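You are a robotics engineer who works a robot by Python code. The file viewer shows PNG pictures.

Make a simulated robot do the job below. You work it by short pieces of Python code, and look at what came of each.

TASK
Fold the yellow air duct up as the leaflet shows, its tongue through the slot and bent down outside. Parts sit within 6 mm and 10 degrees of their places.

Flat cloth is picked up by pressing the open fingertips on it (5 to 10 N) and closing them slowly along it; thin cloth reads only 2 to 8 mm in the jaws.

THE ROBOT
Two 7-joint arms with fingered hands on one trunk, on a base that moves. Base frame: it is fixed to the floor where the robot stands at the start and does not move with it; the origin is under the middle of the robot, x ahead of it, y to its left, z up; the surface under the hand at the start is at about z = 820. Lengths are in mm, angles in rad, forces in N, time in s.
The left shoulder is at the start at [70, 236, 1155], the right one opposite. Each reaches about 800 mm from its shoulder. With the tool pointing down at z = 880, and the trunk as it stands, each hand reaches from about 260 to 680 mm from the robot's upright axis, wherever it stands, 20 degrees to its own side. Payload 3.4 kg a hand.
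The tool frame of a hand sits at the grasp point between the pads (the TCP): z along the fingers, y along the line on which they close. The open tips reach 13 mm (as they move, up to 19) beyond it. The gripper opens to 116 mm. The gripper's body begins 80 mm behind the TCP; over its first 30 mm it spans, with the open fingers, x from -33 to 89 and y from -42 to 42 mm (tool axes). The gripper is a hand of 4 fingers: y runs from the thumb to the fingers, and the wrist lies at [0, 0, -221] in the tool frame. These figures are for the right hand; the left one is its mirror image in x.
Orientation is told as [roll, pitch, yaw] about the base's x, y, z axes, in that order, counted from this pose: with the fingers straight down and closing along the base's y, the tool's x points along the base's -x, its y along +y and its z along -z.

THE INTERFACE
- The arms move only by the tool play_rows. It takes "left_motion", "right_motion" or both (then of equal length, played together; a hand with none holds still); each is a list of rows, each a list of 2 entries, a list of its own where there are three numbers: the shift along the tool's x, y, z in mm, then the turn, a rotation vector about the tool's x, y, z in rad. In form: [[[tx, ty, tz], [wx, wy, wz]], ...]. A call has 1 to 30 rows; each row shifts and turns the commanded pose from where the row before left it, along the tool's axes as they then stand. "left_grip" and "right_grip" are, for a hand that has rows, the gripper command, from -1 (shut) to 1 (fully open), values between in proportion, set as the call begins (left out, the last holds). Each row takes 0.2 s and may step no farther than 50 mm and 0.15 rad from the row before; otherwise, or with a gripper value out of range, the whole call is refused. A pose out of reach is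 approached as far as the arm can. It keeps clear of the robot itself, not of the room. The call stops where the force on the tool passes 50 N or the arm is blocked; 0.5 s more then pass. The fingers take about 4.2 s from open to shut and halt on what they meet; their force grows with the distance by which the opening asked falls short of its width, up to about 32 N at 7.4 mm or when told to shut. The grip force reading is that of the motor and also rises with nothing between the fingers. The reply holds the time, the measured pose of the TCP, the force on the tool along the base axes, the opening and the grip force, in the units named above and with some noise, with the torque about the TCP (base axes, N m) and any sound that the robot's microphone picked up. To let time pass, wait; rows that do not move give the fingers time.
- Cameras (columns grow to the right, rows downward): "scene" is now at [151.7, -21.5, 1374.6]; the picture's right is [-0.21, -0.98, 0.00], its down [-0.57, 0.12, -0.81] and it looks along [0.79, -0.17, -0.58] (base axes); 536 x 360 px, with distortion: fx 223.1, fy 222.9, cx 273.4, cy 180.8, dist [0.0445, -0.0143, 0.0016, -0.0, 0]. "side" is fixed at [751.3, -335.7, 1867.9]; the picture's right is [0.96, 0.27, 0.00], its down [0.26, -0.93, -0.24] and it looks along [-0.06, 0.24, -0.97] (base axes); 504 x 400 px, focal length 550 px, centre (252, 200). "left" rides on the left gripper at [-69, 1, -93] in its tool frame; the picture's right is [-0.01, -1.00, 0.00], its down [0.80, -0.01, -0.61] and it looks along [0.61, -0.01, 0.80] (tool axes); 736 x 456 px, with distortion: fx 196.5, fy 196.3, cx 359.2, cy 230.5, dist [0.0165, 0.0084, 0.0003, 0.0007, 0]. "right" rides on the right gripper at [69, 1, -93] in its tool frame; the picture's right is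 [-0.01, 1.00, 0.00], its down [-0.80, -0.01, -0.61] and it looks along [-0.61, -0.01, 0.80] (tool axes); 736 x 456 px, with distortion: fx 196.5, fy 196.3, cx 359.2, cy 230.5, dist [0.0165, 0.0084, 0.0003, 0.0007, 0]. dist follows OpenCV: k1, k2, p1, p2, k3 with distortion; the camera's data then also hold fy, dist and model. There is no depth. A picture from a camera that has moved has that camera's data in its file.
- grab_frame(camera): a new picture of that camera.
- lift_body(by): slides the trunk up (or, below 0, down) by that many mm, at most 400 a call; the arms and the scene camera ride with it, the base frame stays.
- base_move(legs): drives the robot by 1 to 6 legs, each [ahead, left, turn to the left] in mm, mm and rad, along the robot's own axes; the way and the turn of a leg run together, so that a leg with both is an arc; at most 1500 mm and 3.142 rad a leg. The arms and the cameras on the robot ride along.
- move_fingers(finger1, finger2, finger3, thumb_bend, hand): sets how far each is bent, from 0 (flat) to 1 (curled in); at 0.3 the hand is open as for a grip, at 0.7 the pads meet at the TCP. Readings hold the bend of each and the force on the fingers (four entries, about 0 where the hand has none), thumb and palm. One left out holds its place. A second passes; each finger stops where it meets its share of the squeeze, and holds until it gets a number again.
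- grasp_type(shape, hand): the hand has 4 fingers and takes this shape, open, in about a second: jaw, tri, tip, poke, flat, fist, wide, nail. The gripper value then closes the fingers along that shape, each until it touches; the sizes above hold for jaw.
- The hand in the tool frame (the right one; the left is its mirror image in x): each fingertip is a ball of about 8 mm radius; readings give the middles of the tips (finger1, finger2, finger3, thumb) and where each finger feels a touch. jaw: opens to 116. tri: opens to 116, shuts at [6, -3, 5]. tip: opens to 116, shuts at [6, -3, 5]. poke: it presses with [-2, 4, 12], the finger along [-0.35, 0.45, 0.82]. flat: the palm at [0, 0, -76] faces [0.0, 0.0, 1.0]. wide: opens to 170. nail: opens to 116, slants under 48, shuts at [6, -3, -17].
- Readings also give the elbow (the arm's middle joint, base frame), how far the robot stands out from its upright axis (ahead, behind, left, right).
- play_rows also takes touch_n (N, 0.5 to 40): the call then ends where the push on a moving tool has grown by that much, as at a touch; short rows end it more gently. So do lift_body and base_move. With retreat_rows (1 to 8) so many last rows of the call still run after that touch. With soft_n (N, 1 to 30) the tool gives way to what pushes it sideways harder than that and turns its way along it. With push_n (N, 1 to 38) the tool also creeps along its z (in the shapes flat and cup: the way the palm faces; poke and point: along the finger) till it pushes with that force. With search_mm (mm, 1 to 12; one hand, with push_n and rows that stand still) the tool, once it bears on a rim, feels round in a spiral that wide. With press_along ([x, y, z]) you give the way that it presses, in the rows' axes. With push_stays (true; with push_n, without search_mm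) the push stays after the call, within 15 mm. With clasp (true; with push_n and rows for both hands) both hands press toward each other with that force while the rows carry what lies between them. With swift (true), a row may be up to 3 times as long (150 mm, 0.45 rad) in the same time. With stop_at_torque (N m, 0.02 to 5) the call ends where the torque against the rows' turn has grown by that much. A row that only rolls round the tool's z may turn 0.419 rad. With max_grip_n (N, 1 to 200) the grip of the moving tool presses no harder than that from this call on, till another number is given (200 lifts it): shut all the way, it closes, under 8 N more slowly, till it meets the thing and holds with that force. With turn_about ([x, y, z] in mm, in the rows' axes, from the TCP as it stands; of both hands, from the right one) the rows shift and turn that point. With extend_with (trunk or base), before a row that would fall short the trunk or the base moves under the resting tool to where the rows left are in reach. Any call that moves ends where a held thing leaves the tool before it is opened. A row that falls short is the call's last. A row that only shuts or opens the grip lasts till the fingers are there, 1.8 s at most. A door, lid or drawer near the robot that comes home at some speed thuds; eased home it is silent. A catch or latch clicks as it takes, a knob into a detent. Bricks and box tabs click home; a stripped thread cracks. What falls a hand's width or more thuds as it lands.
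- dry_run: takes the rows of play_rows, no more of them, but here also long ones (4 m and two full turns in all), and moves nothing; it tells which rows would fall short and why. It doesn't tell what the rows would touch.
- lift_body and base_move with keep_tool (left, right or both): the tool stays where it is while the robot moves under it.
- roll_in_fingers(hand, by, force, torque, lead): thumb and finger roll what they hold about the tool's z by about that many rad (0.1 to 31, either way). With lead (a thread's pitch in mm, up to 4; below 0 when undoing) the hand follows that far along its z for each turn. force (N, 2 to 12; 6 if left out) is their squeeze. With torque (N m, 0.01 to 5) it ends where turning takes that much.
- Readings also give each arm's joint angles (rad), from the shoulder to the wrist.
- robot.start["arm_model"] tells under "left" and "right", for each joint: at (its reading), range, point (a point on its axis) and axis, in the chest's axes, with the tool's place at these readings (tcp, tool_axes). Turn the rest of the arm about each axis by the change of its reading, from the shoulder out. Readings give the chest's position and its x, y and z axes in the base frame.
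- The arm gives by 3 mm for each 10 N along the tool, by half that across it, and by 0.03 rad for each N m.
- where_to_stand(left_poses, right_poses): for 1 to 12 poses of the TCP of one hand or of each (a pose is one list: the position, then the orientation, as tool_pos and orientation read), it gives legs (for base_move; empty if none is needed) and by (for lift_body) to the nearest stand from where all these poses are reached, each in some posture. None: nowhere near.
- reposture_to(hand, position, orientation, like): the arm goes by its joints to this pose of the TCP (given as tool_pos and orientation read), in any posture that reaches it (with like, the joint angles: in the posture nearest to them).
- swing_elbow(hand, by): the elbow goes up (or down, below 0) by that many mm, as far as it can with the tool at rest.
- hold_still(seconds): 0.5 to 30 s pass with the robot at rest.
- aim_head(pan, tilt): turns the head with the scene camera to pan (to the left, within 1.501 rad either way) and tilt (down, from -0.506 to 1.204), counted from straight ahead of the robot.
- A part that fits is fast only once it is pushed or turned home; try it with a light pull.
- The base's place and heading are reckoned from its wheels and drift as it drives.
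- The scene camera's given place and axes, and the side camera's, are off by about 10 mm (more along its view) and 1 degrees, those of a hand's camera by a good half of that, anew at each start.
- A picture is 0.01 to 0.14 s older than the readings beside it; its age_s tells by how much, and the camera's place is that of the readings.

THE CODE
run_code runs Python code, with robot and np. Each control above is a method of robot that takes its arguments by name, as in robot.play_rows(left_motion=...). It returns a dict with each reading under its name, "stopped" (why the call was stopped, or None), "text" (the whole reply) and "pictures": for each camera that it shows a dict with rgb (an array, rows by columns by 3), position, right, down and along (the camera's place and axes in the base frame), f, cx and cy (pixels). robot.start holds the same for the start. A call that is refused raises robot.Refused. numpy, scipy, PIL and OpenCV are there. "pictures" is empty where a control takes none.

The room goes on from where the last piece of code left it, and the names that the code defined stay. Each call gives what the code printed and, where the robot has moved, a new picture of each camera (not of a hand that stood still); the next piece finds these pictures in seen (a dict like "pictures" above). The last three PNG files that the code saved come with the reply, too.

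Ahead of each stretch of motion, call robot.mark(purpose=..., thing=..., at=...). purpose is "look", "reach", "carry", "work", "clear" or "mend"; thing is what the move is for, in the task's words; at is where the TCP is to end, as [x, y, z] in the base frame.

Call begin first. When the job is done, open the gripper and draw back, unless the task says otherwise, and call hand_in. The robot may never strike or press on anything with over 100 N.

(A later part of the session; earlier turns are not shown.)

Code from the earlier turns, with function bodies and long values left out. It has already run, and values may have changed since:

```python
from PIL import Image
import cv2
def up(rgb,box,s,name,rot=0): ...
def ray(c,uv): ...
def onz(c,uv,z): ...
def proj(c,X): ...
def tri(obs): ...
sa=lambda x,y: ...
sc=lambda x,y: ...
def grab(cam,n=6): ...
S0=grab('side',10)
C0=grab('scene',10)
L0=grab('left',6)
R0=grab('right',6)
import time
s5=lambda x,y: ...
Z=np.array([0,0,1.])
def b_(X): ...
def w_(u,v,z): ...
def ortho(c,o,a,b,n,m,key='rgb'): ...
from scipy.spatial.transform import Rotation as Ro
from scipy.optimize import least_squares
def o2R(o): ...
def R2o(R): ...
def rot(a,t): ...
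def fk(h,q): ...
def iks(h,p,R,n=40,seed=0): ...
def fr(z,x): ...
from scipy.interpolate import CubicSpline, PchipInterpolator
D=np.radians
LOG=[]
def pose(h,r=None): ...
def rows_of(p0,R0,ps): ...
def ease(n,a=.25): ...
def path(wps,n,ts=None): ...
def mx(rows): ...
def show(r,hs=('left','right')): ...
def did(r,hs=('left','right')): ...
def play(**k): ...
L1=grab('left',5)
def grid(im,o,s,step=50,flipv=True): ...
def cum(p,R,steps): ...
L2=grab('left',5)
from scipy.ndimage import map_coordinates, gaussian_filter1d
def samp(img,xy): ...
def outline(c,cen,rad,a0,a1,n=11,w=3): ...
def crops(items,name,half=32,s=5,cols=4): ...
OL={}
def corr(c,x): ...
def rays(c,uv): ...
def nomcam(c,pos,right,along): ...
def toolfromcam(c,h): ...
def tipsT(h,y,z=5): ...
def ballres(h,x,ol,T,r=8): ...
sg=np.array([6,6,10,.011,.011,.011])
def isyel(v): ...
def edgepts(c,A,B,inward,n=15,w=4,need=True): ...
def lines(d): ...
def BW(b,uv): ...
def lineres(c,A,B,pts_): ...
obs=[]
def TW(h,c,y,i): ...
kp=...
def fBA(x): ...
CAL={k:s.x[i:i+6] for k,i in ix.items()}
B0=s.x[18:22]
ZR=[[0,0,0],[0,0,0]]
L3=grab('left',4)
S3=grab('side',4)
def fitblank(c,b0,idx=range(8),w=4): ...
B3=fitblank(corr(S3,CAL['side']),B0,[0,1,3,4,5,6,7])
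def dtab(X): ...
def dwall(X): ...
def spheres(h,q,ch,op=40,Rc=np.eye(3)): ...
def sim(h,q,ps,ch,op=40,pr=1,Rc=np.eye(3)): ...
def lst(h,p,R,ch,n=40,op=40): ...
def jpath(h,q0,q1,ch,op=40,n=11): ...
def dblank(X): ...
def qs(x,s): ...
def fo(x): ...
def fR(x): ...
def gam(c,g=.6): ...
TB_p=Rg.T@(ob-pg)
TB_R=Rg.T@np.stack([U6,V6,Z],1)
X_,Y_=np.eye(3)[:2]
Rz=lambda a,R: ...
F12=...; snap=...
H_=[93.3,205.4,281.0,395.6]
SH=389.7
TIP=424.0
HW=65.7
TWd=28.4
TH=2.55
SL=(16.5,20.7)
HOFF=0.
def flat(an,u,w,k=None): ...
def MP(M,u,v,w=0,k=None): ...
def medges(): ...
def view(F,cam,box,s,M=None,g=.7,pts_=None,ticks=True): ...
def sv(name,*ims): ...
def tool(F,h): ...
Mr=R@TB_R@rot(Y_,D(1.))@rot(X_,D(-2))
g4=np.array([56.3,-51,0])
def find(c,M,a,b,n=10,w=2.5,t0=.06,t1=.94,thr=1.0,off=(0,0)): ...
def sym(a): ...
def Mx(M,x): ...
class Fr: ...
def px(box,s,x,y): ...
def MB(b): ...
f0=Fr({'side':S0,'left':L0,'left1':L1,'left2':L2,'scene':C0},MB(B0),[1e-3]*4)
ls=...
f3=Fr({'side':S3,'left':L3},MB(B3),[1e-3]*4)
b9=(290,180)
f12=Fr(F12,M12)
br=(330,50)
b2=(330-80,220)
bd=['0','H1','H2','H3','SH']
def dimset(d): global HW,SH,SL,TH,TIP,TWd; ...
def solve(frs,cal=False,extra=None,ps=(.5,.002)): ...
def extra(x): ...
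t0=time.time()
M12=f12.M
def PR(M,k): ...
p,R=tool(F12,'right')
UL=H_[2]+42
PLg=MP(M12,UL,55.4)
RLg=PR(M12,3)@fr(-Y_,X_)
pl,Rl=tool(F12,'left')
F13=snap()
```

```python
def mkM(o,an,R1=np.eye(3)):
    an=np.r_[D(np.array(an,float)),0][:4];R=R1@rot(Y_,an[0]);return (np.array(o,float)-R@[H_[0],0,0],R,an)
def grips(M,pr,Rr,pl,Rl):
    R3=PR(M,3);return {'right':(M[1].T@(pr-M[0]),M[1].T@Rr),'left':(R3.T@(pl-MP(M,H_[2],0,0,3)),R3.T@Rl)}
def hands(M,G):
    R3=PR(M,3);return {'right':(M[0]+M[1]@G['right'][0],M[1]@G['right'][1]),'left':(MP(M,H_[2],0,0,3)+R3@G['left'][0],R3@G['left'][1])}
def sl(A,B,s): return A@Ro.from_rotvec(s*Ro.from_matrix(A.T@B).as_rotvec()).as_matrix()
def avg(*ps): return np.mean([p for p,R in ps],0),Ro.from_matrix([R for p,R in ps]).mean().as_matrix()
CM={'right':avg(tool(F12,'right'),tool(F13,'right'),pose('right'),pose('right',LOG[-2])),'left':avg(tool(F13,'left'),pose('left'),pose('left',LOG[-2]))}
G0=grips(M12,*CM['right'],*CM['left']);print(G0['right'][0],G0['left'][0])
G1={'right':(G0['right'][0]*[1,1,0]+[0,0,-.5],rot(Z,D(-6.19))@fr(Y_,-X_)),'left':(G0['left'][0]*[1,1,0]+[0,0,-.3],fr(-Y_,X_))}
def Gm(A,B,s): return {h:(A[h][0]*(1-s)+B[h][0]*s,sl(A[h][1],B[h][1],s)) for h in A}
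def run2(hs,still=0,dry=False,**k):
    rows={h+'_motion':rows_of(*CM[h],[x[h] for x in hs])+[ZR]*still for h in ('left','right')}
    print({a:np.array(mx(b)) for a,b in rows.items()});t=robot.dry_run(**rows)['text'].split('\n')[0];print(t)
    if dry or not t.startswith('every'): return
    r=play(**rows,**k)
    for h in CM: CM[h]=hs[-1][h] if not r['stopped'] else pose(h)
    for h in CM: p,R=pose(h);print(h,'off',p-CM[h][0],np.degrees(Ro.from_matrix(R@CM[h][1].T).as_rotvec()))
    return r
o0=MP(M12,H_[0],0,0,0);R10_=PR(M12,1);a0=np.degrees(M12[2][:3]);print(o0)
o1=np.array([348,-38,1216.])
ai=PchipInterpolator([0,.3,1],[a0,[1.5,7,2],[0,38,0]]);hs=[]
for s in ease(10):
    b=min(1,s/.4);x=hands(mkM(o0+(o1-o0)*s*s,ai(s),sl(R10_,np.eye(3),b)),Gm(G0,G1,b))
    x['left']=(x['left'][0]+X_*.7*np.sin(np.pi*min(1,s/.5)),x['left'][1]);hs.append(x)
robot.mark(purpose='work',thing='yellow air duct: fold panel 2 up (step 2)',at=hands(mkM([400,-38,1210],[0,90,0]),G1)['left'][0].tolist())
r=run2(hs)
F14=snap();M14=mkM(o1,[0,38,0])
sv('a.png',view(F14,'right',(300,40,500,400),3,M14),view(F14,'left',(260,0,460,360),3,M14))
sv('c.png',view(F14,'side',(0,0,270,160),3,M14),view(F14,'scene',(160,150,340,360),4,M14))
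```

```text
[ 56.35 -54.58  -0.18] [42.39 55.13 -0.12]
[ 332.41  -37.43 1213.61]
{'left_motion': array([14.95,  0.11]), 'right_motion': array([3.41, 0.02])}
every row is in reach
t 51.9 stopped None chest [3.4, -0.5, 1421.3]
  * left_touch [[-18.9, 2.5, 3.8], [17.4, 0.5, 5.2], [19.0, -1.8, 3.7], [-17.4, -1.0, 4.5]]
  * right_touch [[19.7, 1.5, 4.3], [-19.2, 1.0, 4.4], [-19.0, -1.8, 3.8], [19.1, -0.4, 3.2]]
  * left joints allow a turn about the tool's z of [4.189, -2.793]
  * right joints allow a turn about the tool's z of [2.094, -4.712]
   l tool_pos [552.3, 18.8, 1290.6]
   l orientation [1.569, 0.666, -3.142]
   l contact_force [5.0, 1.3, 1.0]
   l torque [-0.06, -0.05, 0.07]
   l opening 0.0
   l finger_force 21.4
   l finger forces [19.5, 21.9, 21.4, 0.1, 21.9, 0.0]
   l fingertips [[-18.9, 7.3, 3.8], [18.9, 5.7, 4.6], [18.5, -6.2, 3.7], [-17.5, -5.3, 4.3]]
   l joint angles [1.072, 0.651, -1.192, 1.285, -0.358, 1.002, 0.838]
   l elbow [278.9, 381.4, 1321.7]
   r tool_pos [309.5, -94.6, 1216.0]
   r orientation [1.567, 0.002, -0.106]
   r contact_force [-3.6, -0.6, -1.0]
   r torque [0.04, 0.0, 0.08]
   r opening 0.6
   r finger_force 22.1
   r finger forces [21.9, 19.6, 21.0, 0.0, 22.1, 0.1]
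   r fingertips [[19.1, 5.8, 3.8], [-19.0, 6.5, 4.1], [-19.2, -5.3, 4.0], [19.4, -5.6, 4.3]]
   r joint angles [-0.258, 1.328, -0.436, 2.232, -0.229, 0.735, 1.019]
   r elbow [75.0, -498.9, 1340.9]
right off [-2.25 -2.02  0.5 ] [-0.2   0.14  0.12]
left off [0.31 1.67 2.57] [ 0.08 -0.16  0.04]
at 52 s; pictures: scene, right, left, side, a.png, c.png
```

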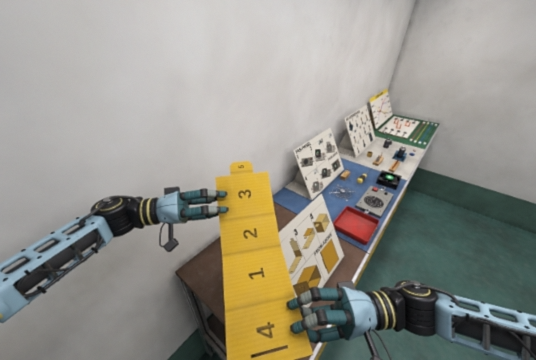

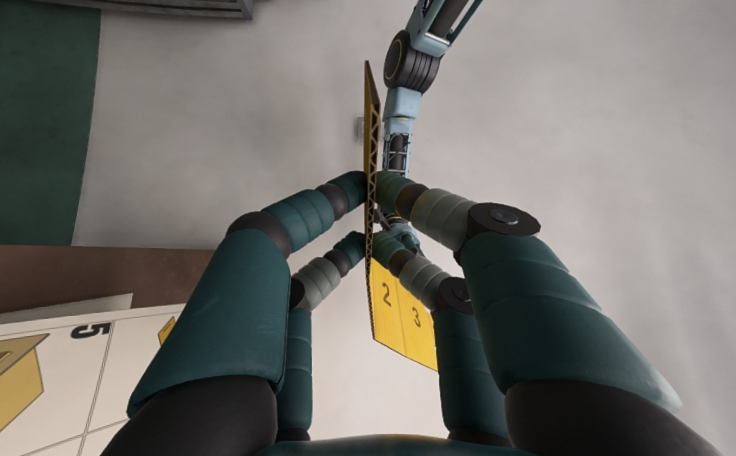

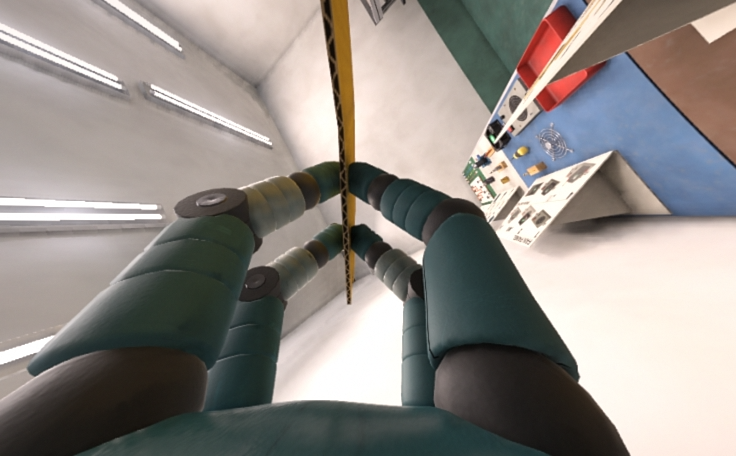

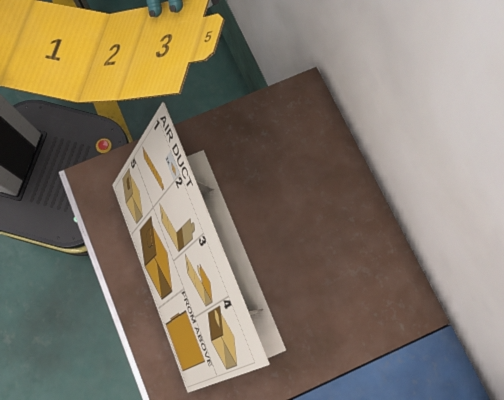

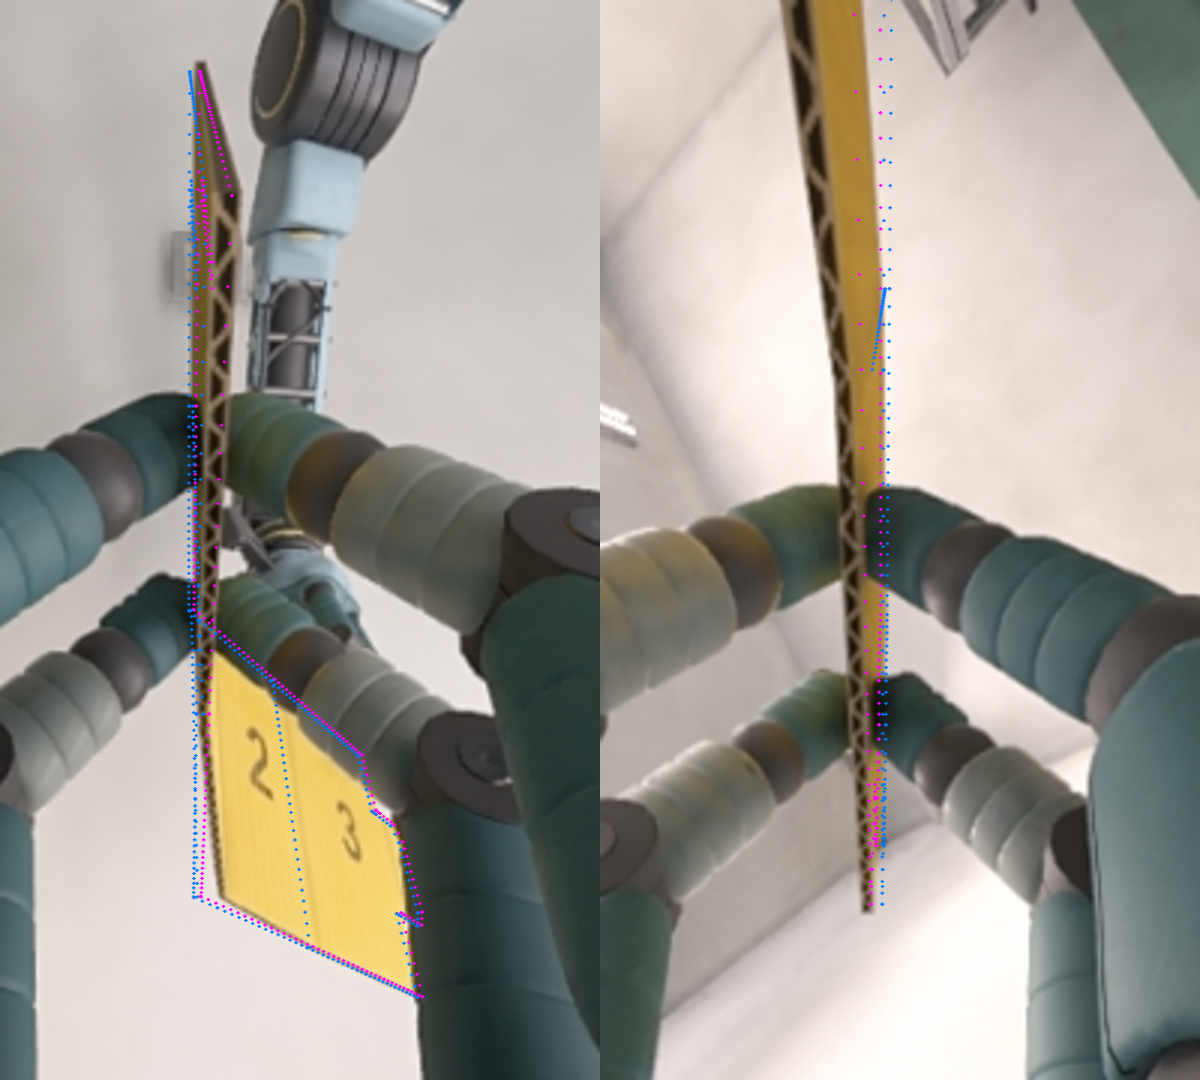

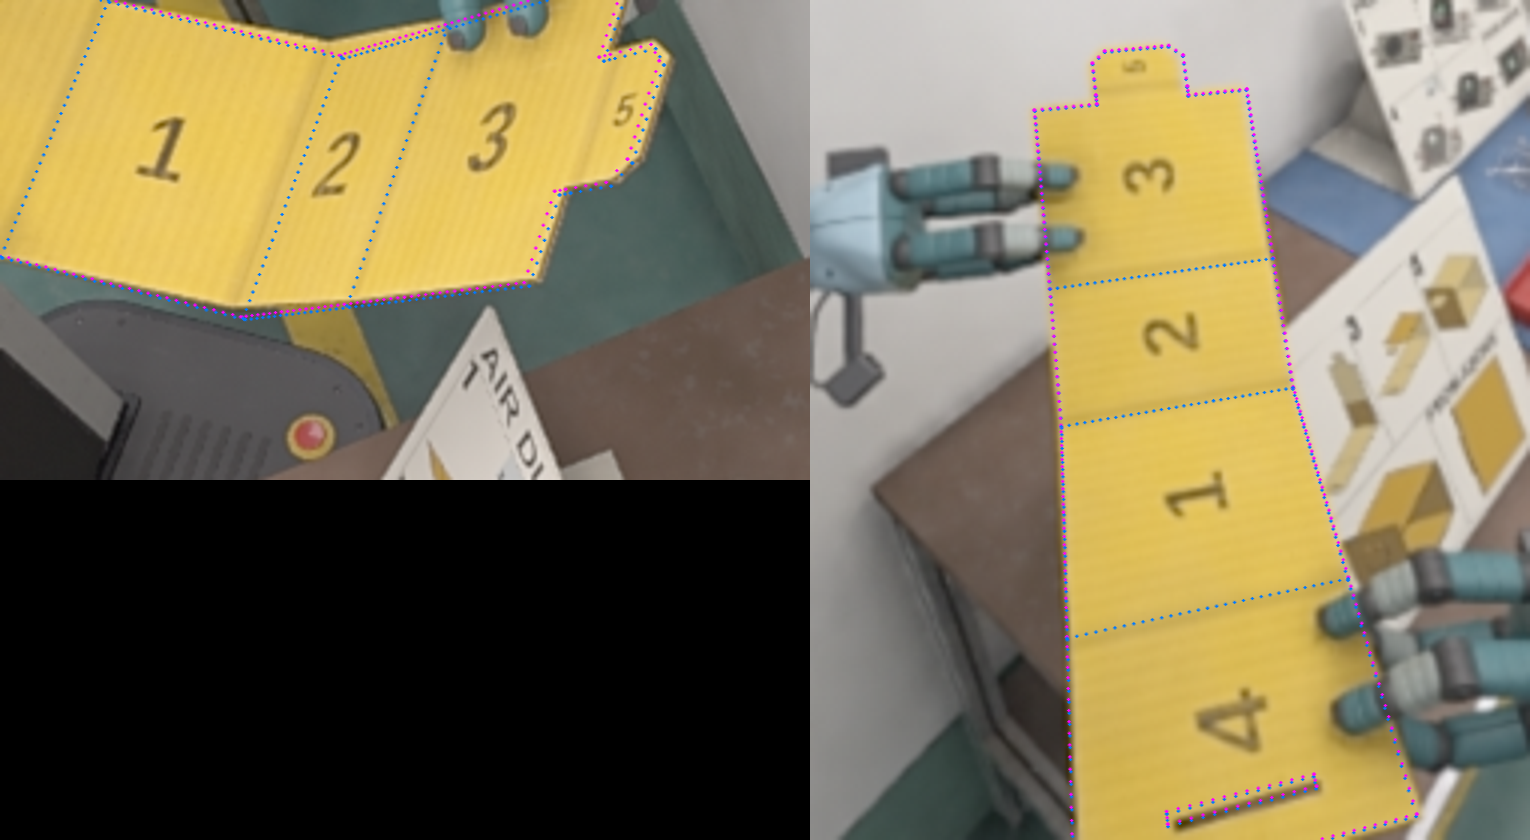

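```python
def kin(F,G,M0):
    T={h:avg(tool(F,h),pose(h,F['r'])) for h in ('left','right')}
    def f(x):
        x=np.r_[x,0];Hh=hands(Mx(M0,x),G);o=[]
        for h in T: o+=[(Hh[h][0]-T[h][0])/.5,Ro.from_matrix(T[h][1].T@Hh[h][1]).as_rotvec()/[.05,.01,.005]]
        return np.concatenate(o)
    s=least_squares(f,np.zeros(9));M=Mx(M0,np.r_[s.x,0]);print('kin',np.degrees(M[2]),s.fun.round(1));return M
Mk=kin(F14,G1,M14);f14=Fr(F14,Mk)
for it in range(2):
    f14.o=[];f14.outl('side',w=3,end=False,sides='+');f14.outl('scene',w=2)
    for k in (1,2,3): f14.e('right',f'({bd[k]},-W,-t,{k})',f'({bd[k+1]},-W,-t,{k})',n=10,w=3,t0=.5 if k==1 else .1)
    f14.e('right','(0,-W,t,0)','(H1,-W,t,0)',w=3);f14.e('left','(H3,W,t,3)','(SH,W,t,3)',w=5);f14.e('left','(H2,W,t,2)','(H3,W,t,2)',w=8,t0=.6);f14.e('left','(H2,-W,-t,2)','(H3,-W,-t,2)',w=5,t0=.3)
    solve([f14])
def relg(f):
    g=grips(f.M,*tool(f.F,'right'),*tool(f.F,'left'))
    for h,N in (('right',fr(Y_,-X_)),('left',fr(-Y_,X_))): print(h,g[h][0],np.degrees(Ro.from_matrix(g[h][1]@N.T).as_rotvec()))
    print('o',MP(f.M,H_[0],0,0,0),'R1',np.degrees(Ro.from_matrix(PR(f.M,1)).as_rotvec()));return g
relg(f14)
sv('a.png',view(F14,'right',(300,40,500,400),3,f14.M,pts_=f14.pts('right')),view(F14,'left',(260,0,460,360),3,f14.M,pts_=f14.pts('left')))
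```

```text
kin [ 3.72 29.92  4.62  0.  ] [ 0.  -0.4 -0.   0.1  1.   0.  -0.   0.4  0.  -0.1  1.1 -0. ]
angles [ 4.25 28.06  4.91 -0.01] med 0.35 {'left': [1.1, 0.1, 0.1, -0.1, 1.9, -0.2], 'right': [0.0, -0.1, 0.1, 3.2, -0.3, -1.2], 'scene': [0.1, -0.2, -0.2, 3.0, 0.8, 0.7]}
angles [ 4.79 27.96  4.81 -0.04] med 0.36 {'left': [1.1, 0.2, 0.1, -0.2, 2.2, -0.5], 'right': [-0.0, -0.1, 0.1, 3.1, -0.4, -0.9], 'scene': [0.1, -0.2, -0.2, 2.9, 0.8, 0.6]}
right [ 56.15 -54.45   0.13] [-0.45 -0.31 -7.01]
left [41.27 55.25  1.42] [-0.78 -0.97 -0.48]
o [ 346.26  -39.51 1216.33] R1 [ 0.46 -4.39  0.87]
at 52 s; pictures: a.png
```

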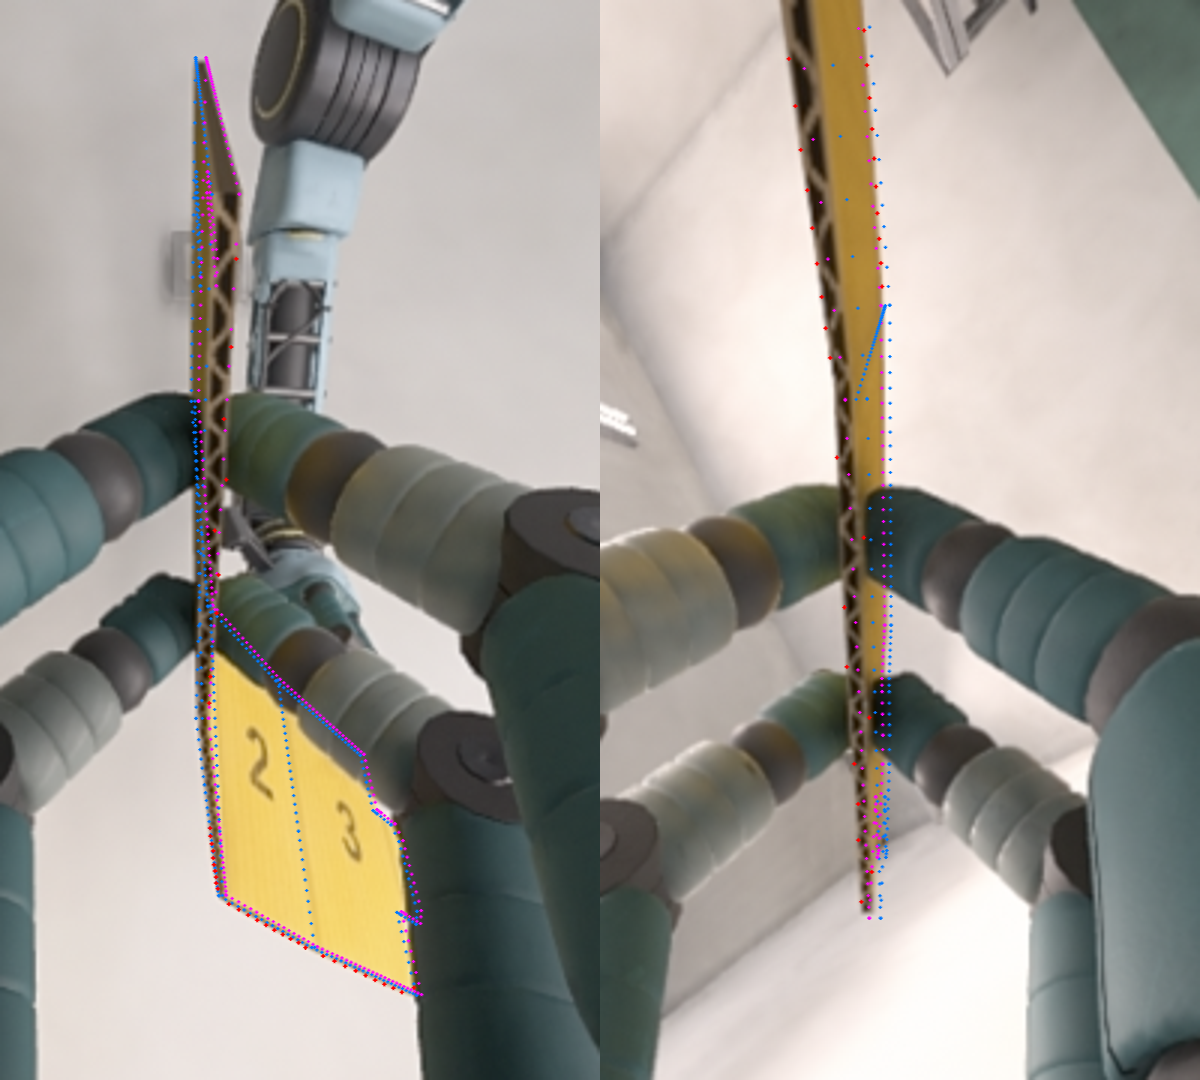

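```python
def mom(r,M):
    out=[]
    Fm={h:np.array(r.get(h+'_mean force',r[h+'_contact_force'])) for h in ('left','right')}
    wt=.00062;us=np.arange(2,404,4.);Pm=np.array([MP(M,u,0) for u in us]);ax=M[1][:,1]
    for k in range(3):
        hp=MP(M,H_[k],0,0,k);o=[]
        for h,sgn,m in (('right',-1,us<H_[k]),('left',1,us>H_[k])):
            t=np.array(r[h+'_torque'])+np.cross((pose(h,r)[0]-hp)/1000,Fm[h])-np.cross((Pm[m]-hp)/1000,[0,0,-4*wt]).sum(0)
            o.append(sgn*t@ax)
        out.append(o)
    print('moments mNm',(np.array(out)*1000).round().tolist(),'mean',(np.mean(out,1)*1000).round(),'F',(Fm['left']-Fm['right'])/2);return np.mean(out,1)
mom(F14['r']|{'left_mean force':F14['r']['left_contact_force'],'right_mean force':F14['r']['right_contact_force']},f14.M)
def show(r,hs=('left','right')):
    print('t',r.get('t'),'stopped',r['stopped'],'chest',r.get('chest position'))
    for k in r:
        if k not in robot.start and 'touch' not in k: print('  *',k,r[k])
    for h in hs: print(h[0],*[f"{k}={r.get(h+'_'+k)}" for k in ('tool_pos','orientation','contact_force','torque','opening','finger forces','joint angles','elbow')])
o2=np.array([395,-38,1205.])
hs=[hands(mkM(o1+(o2-o1)*s,[0,38+(109-38)*s,0]),G1) for s in ease(15)]
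r=run2(hs,still=4)
F15=snap();M15=kin(F15,G1,mkM(o2,[0,109,0]));mom(r,M15)
sv('a.png',view(F15,'right',(300,40,736,400),2,M15),view(F15,'left',(0,0,460,360),2,M15))
```

```text
moments mNm [[35.0, 89.0], [105.0, 174.0], [13.0, 42.0]] mean [ 62. 139.  27.] F [4.3  0.95 1.  ]
{'left_motion': array([9.09, 0.11]), 'right_motion': array([4.28, 0.  ])}
every row is in reach
t 55.8 stopped None chest [3.2, -0.3, 1421.3]
  * left_mean force [0.94, 0.33, 0.33]
  * right_mean force [-1.27, 0.0, -0.74]
  * left joints allow a turn about the tool's z of [3.142, -4.189]
  * right joints allow a turn about the tool's z of [2.094, -4.712]
l tool_pos=[468.4, 18.9, 1316.3] orientation=[-1.57, 1.24, 0.0] contact_force=[1.6, -0.3, 0.0] torque=[0.01, -0.05, -0.01] opening=0.0 finger forces=[19.7, 22.3, 21.8, 0.0, 21.1, 0.1] joint angles=[0.789, 0.834, -0.902, 1.775, -0.592, 0.843, -0.164] elbow=[223.7, 423.9, 1292.5]
r tool_pos=[356.6, -94.6, 1204.1] orientation=[1.565, -0.001, -0.107] contact_force=[-0.6, -0.2, -0.8] torque=[0.03, 0.01, 0.11] opening=0.6 finger forces=[21.5, 20.0, 20.3, 0.0, 21.7, 0.0] joint angles=[0.005, 1.168, -0.576, 2.059, -0.391, 0.798, 1.211] elbow=[95.0, -482.2, 1299.7]
right off [-2.15 -2.02 -0.4 ] [-0.34 -0.02  0.06]
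left off [0.03 1.77 0.21] [ 0.01  0.05 -0.04]
kin [  0.09 106.73   2.12   0.  ] [ 0.  -0.3  0.   0.2  0.7  0.  -0.   0.3 -0.   0.1  0.8 -0. ]
moments mNm [[14.0, 16.0], [86.0, 71.0], [-18.0, -6.0]] mean [ 15.  78. -12.] F [1.1  0.17 0.54]
at 56 s; pictures: scene, right, left, side, a.png
```

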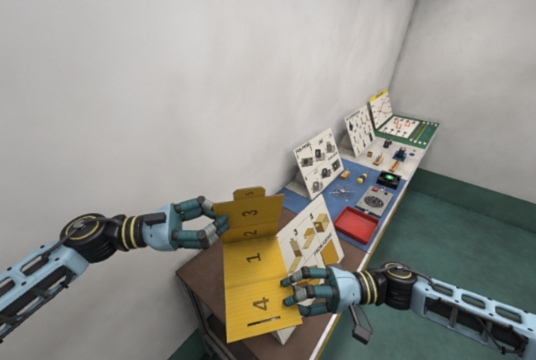

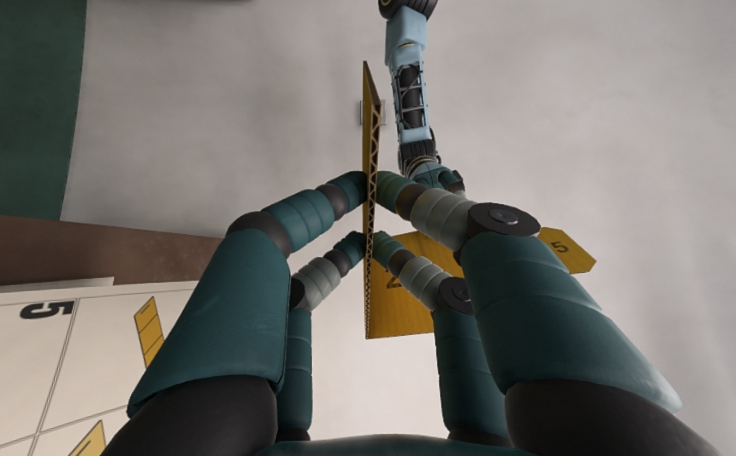

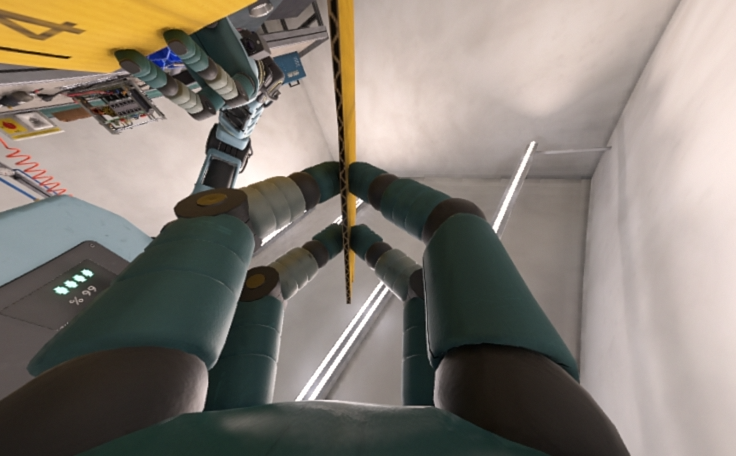

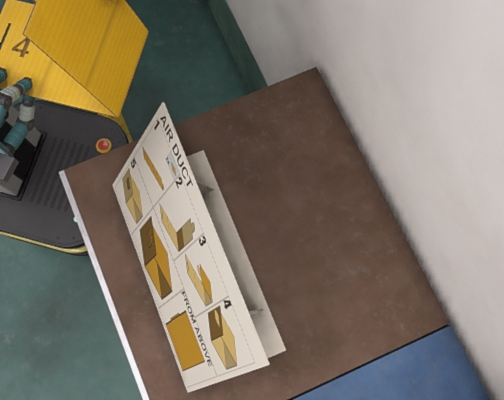

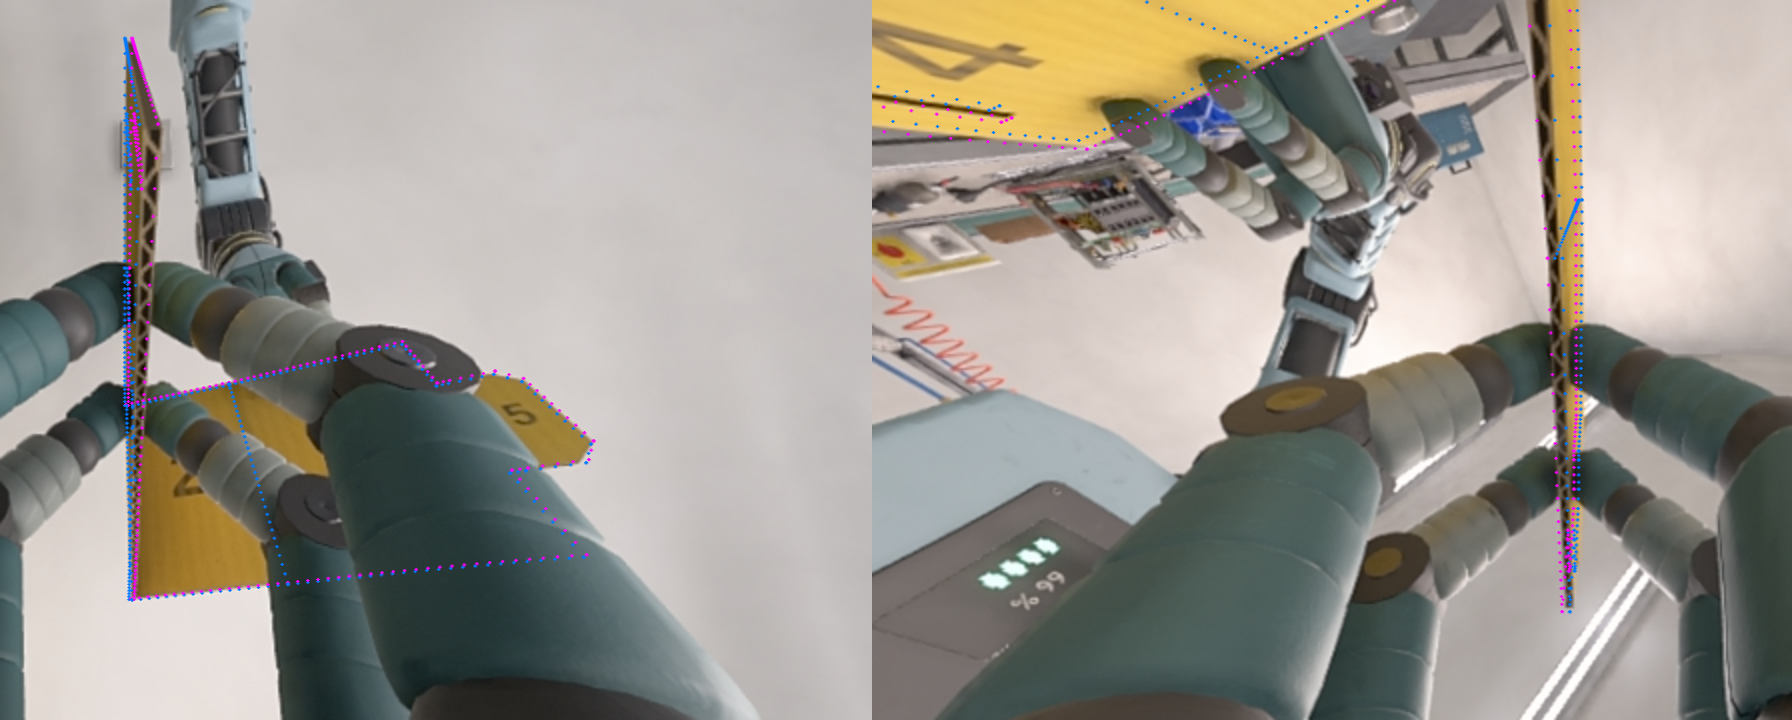

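```python
o3=np.array([432,-38,1195.])
ai=PchipInterpolator([0,.3,1],[[0,109,0],[0,91,30],[0,90,107]])
hs=[hands(mkM(o2+(o3-o2)*s,ai(s)),G1) for s in ease(18)]
robot.mark(purpose='work',thing='yellow air duct: fold panel 3 over (step 3)',at=hs[-1]['left'][0].tolist())
r=run2(hs,still=5)
F16=snap();M16=kin(F16,G1,mkM(o3,[0,90,107]));mom(r,M16)
sv('a.png',view(F16,'right',(300,40,560,360),3,M16),view(F16,'left',(0,0,400,320),3,M16))
sv('c.png',view(F16,'side',(0,0,200,160),4,M16),view(F16,'scene',(160,180,340,340),4,M16))
```

```text
{'left_motion': array([7.32, 0.15]), 'right_motion': array([2.83, 0.  ])}
every row is in reach
t 60.5 stopped None chest [3.5, -0.5, 1421.8]
  * left_mean force [-0.47, -1.05, 0.16]
  * right_mean force [0.3, 1.38, -0.58]
  * left joints allow a turn about the tool's z of [1.396, -5.76]
  * right joints allow a turn about the tool's z of [2.094, -4.712]
l tool_pos=[503.1, 17.5, 1259.2] orientation=[-1.565, -0.295, 0.004] contact_force=[0.2, -1.5, -0.1] torque=[-0.08, 0.05, 0.08] opening=0.0 finger forces=[21.2, 20.3, 21.4, 0.0, 20.5, 0.0] joint angles=[0.602, 0.576, -0.658, 1.522, -0.866, 1.061, -1.703] elbow=[223.8, 368.7, 1236.8]
r tool_pos=[394.4, -93.8, 1196.0] orientation=[1.574, 0.0, -0.11] contact_force=[-0.2, 0.8, -1.2] torque=[-0.06, 0.02, 0.02] opening=0.6 finger forces=[20.9, 20.4, 20.5, 0.1, 21.2, 0.0] joint angles=[0.155, 1.052, -0.648, 1.906, -0.463, 0.86, 1.286] elbow=[115.6, -464.9, 1274.9]
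right off [-1.35 -1.22  1.5 ] [ 0.18 -0.02 -0.11]
left off [0.42 0.37 1.31] [0.32 0.1  0.33]
kin [  0.94  87.83 108.23   0.  ] [ 0.  -0.1  0.   0.4 -0.1 -0.  -0.   0.1 -0.   0.3  0.2 -0. ]
moments mNm [[-2.0, -5.0], [51.0, 29.0], [74.0, 65.0]] mean [-4. 40. 70.] F [-0.39 -1.21  0.37]
at 61 s; pictures: scene, right, left, side, a.png, c.png
```

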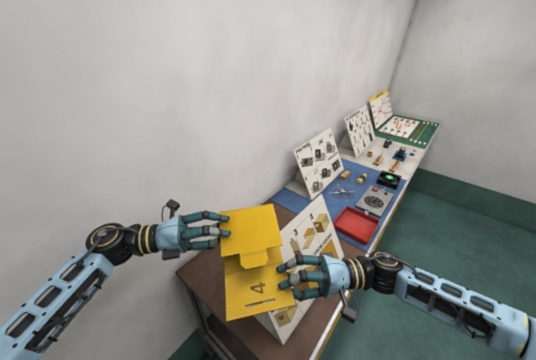

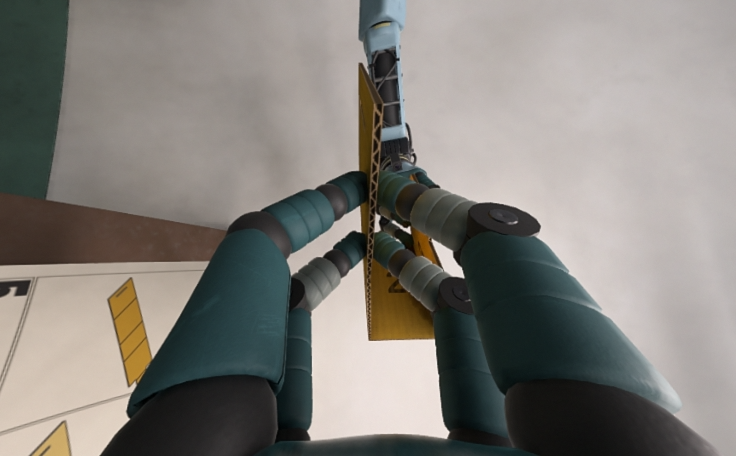

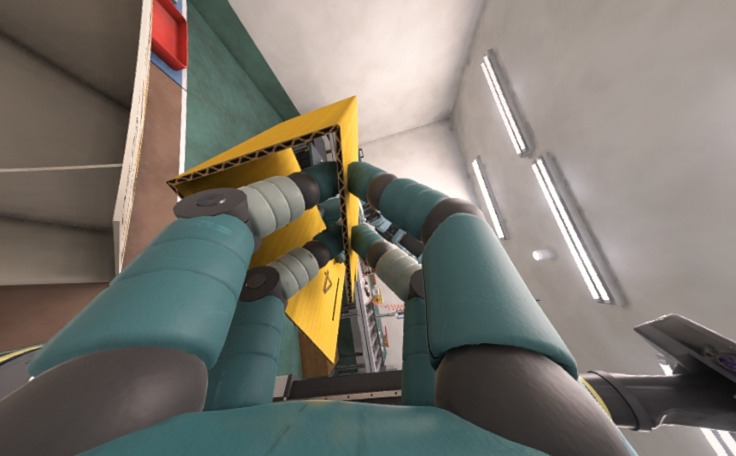

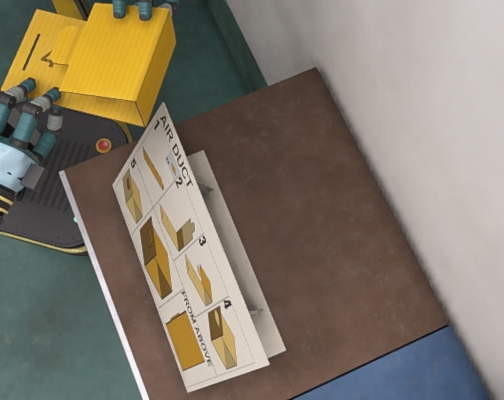

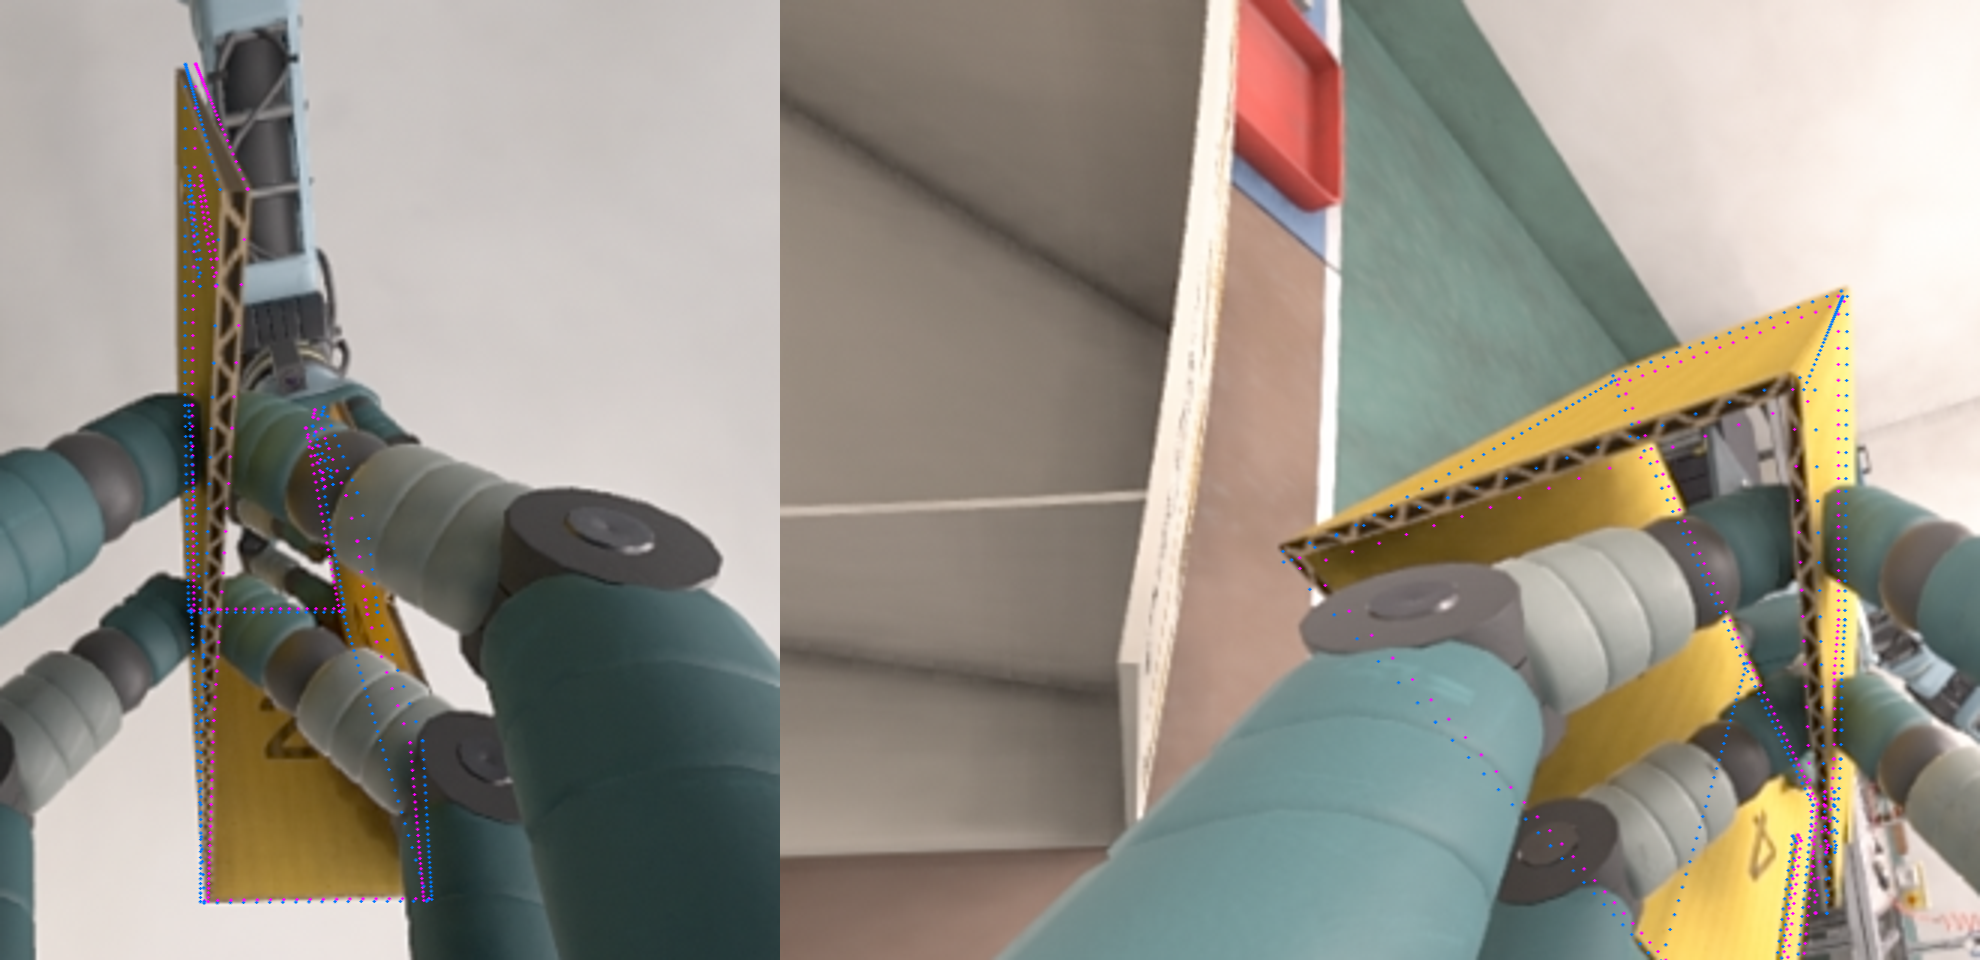

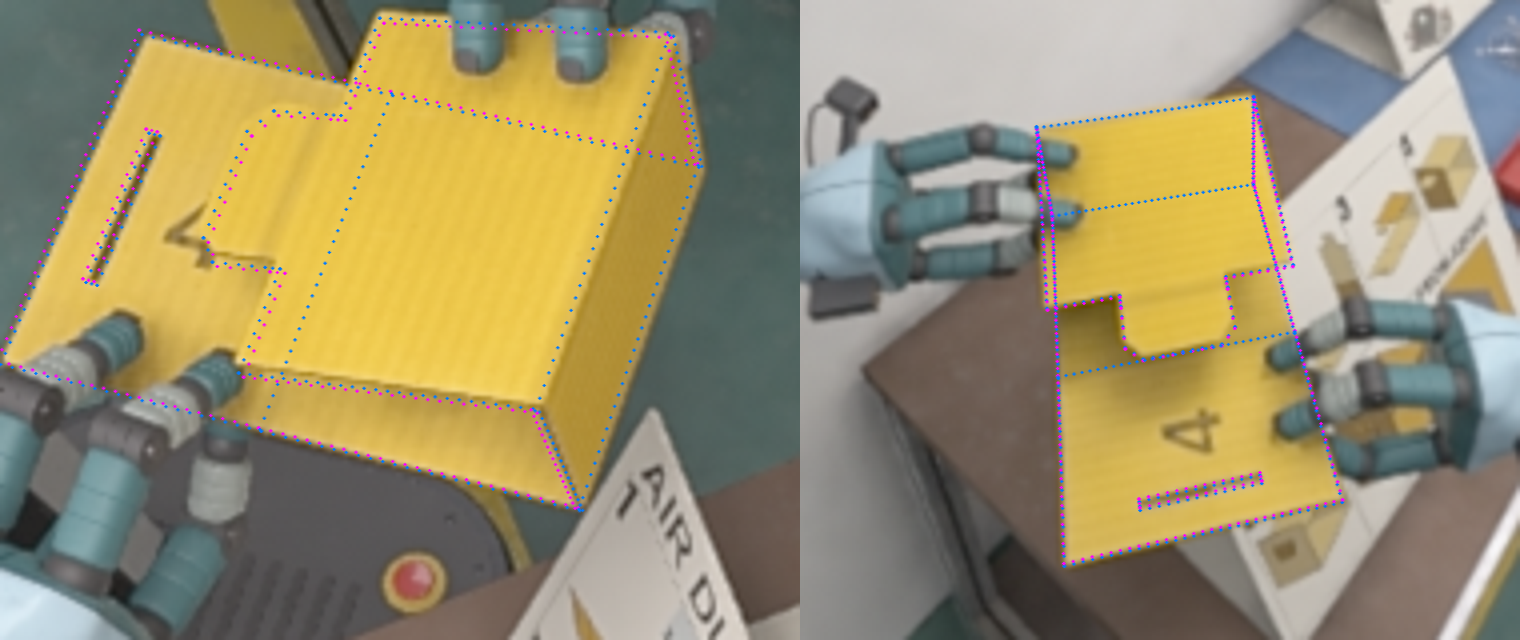

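```python
sv('a.png',view(F16,'left',(300,85,380,165),10),view(F16,'left',(155,145,235,225),10))
f16=Fr(F16,M16)
def obs16(f,w):
    f.o=[]
    f.e('left','(H2,W,t,2)','(H3,W,t,2)',t0=.82,t1=.93,n=3,w=w+1);f.e('left','(H2,W,-t,2)','(H3,W,-t,2)',w=w+1,t0=.15);f.e('left','(H3,W,-t,3)','(SH,W,-t,3)',w=w);f.e('left','(H2,-W,-t,2)','(H3,-W,-t,2)',w=w);f.e('left','(H2,-W,-t,2)','(H2,W,-t,2)',w=w+1);f.e('left','(H3,-W,-t,3)','(SH,-W,-t,3)',w=w,t1=.4,n=5)
    f.e('left','(H1,-W,t,1)','(H2,-W,t,1)',w=w,t0=.62,t1=.76,n=3);f.e('left','(0,W,t,0)','(H1,W,t,0)',w=w,t1=.6,n=6);f.e('left','(0,W,t,0)','(0,-W,t,0)',w=w,t1=.5,n=5)
    f.e('right','(0,W,-t,0)','(H1,W,-t,0)',w=w);f.e('right','(0,-W,t,0)','(H1,-W,t,0)',w=w);f.e('right','(H2,-W,-t,2)','(H3,-W,-t,2)',w=w,t1=.8);f.e('right','(H2,-W,-t,1)','(H2,W,-t,1)',w=w,t1=.7);f.e('right','(0,-W,t,0)','(0,W,t,0)',w=w,t0=.3)
    f.e('scene','(0,-W,t,0)','(0,W,t,0)',w=2,sig=.5);f.e('scene','(0,W,t,0)','(H1,W,t,0)',w=2,sig=.5);f.e('scene','(0,-W,t,0)','(H1,-W,t,0)',w=2,sig=.5);f.e('scene','(H3,-W,-t,3)','(SH,-W,-t,3)',w=2,sig=.5);f.e('scene','(H3,-W,-t,3)','(H3,W,-t,3)',w=2,sig=.5)
    for a,b in [('(0,-W,t,0)','(0,W,t,0)'),('(0,W,t,0)','(70,W,t,0)'),('(H3,W,-t,3)','(SH,W,-t,3)'),('(H1,-W,t,1)','(H2,-W,t,1)'),('(H2,-W,-t,2)','(H2,W,-t,2)'),('(SH,W,-t,3)','(SH,45,-t,3)')]: f.e('side',a,b,w=2.5,sig=.5)
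for HOFF in (-1.28,0,1.28):
    f16.M=kin(F16,G1,mkM(o3,[0,90,107]))
    for w in (4,2): obs16(f16,w);s=solve([f16])
    print('HOFF',HOFF,'cost',s.cost,len(s.fun));relg(f16)
    if HOFF==0: Mb=f16.M;sv('b.png',view(F16,'right',(300,40,560,360),3,f16.M,pts_=f16.pts('right')),view(F16,'left',(150,80,400,380),3.5,f16.M,pts_=f16.pts('left')))
HOFF=0;f16.M=Mb
```

```text
kin [  2.23  86.77 108.     0.  ] [ 0.  -0.1  0.   0.4 -0.1 -0.  -0.   0.1 -0.   0.3  0.2 -0. ]
angles [  1.98  86.91 105.34  -0.  ] med 0.44 {'left': [-0.1, -1.8, 1.1, -8.3, 1.4, -5.9], 'right': [0.4, 0.6, 0.9, -0.2, 5.6, -2.0], 'scene': [-0.0, -0.1, 0.5, 1.0, 0.4, 0.6]}
angles [  2.11  86.99 105.27  -0.  ] med 0.37 {'left': [-0.1, -0.8, 1.2, -3.2, 2.0, -5.2], 'right': [0.2, 0.4, 0.7, -0.4, 7.1, -1.7], 'scene': [0.0, -0.1, 0.6, 1.2, 0.4, 0.1]}
HOFF -1.28 cost 92.41572417225868 237
right [ 54.68 -53.24  -1.23] [ 1.99  0.03 -6.56]
left [43.07 54.49 -0.19] [-1.97 -2.61  0.49]
o [ 432.08  -39.3  1195.44] R1 [-1.82 -2.09  0.26]
kin [  0.94  87.83 108.23   0.  ] [ 0.  -0.1  0.   0.4 -0.1 -0.  -0.   0.1 -0.   0.3  0.2 -0. ]
angles [  1.63  86.85 106.22   0.  ] med 0.3 {'left': [0.1, 0.2, -0.3, -1.1, -0.8, -0.7], 'right': [-0.1, 0.6, 0.1, -0.9, -0.1, -0.8], 'scene': [0.0, -0.0, -0.0, 0.3, 0.6, 1.3]}
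angles [  1.97  86.77 106.16   0.  ] med 0.25 {'left': [0.1, 0.3, -0.4, -0.5, -1.3, -1.4], 'right': [-0.1, 0.4, 0.0, -1.7, -0.4, -1.0], 'scene': [-0.0, -0.0, 0.1, 0.4, 0.6, 1.3]}
HOFF 0 cost 48.71329969905605 244
right [ 55.55 -53.61   0.12] [ 2.14 -0.17 -6.27]
left [43.21 54.49 -0.41] [-2.19 -2.3   0.26]
o [ 431.48  -39.17 1193.81] R1 [-1.97 -1.74 -0.03]
kin [ -0.34  88.84 108.51   0.  ] [ 0.  -0.1  0.   0.4 -0.1 -0.  -0.   0.1 -0.   0.3  0.2 -0. ]
angles [  1.48  87.42 106.55   0.  ] med 0.38 {'left': [-0.1, 0.3, -1.9, -2.1, -1.1, 2.3], 'right': [-0.6, 0.3, -0.2, -0.6, -6.8, 2.7], 'scene': [-0.1, 0.1, -0.2, -0.9, -0.1, 1.4]}
angles [  1.45  87.42 106.6    0.  ] med 0.35 {'left': [-0.2, 0.1, -0.6, -0.4, -2.9, -0.6], 'right': [-0.4, 0.0, -0.3, -0.6, -5.3, -2.1], 'scene': [-0.1, 0.2, -0.1, -1.9, 0.0, 2.0]}
HOFF 1.28 cost 76.24118424618656 218
right [ 56.46 -54.49   1.87] [ 1.97 -0.39 -6.28]
left [42.   53.81 -0.8 ] [-2.01 -1.93  0.22]
o [ 430.54  -38.34 1192.07] R1 [-1.79 -1.01 -0.04]
at 61 s; pictures: a.png, b.png
```

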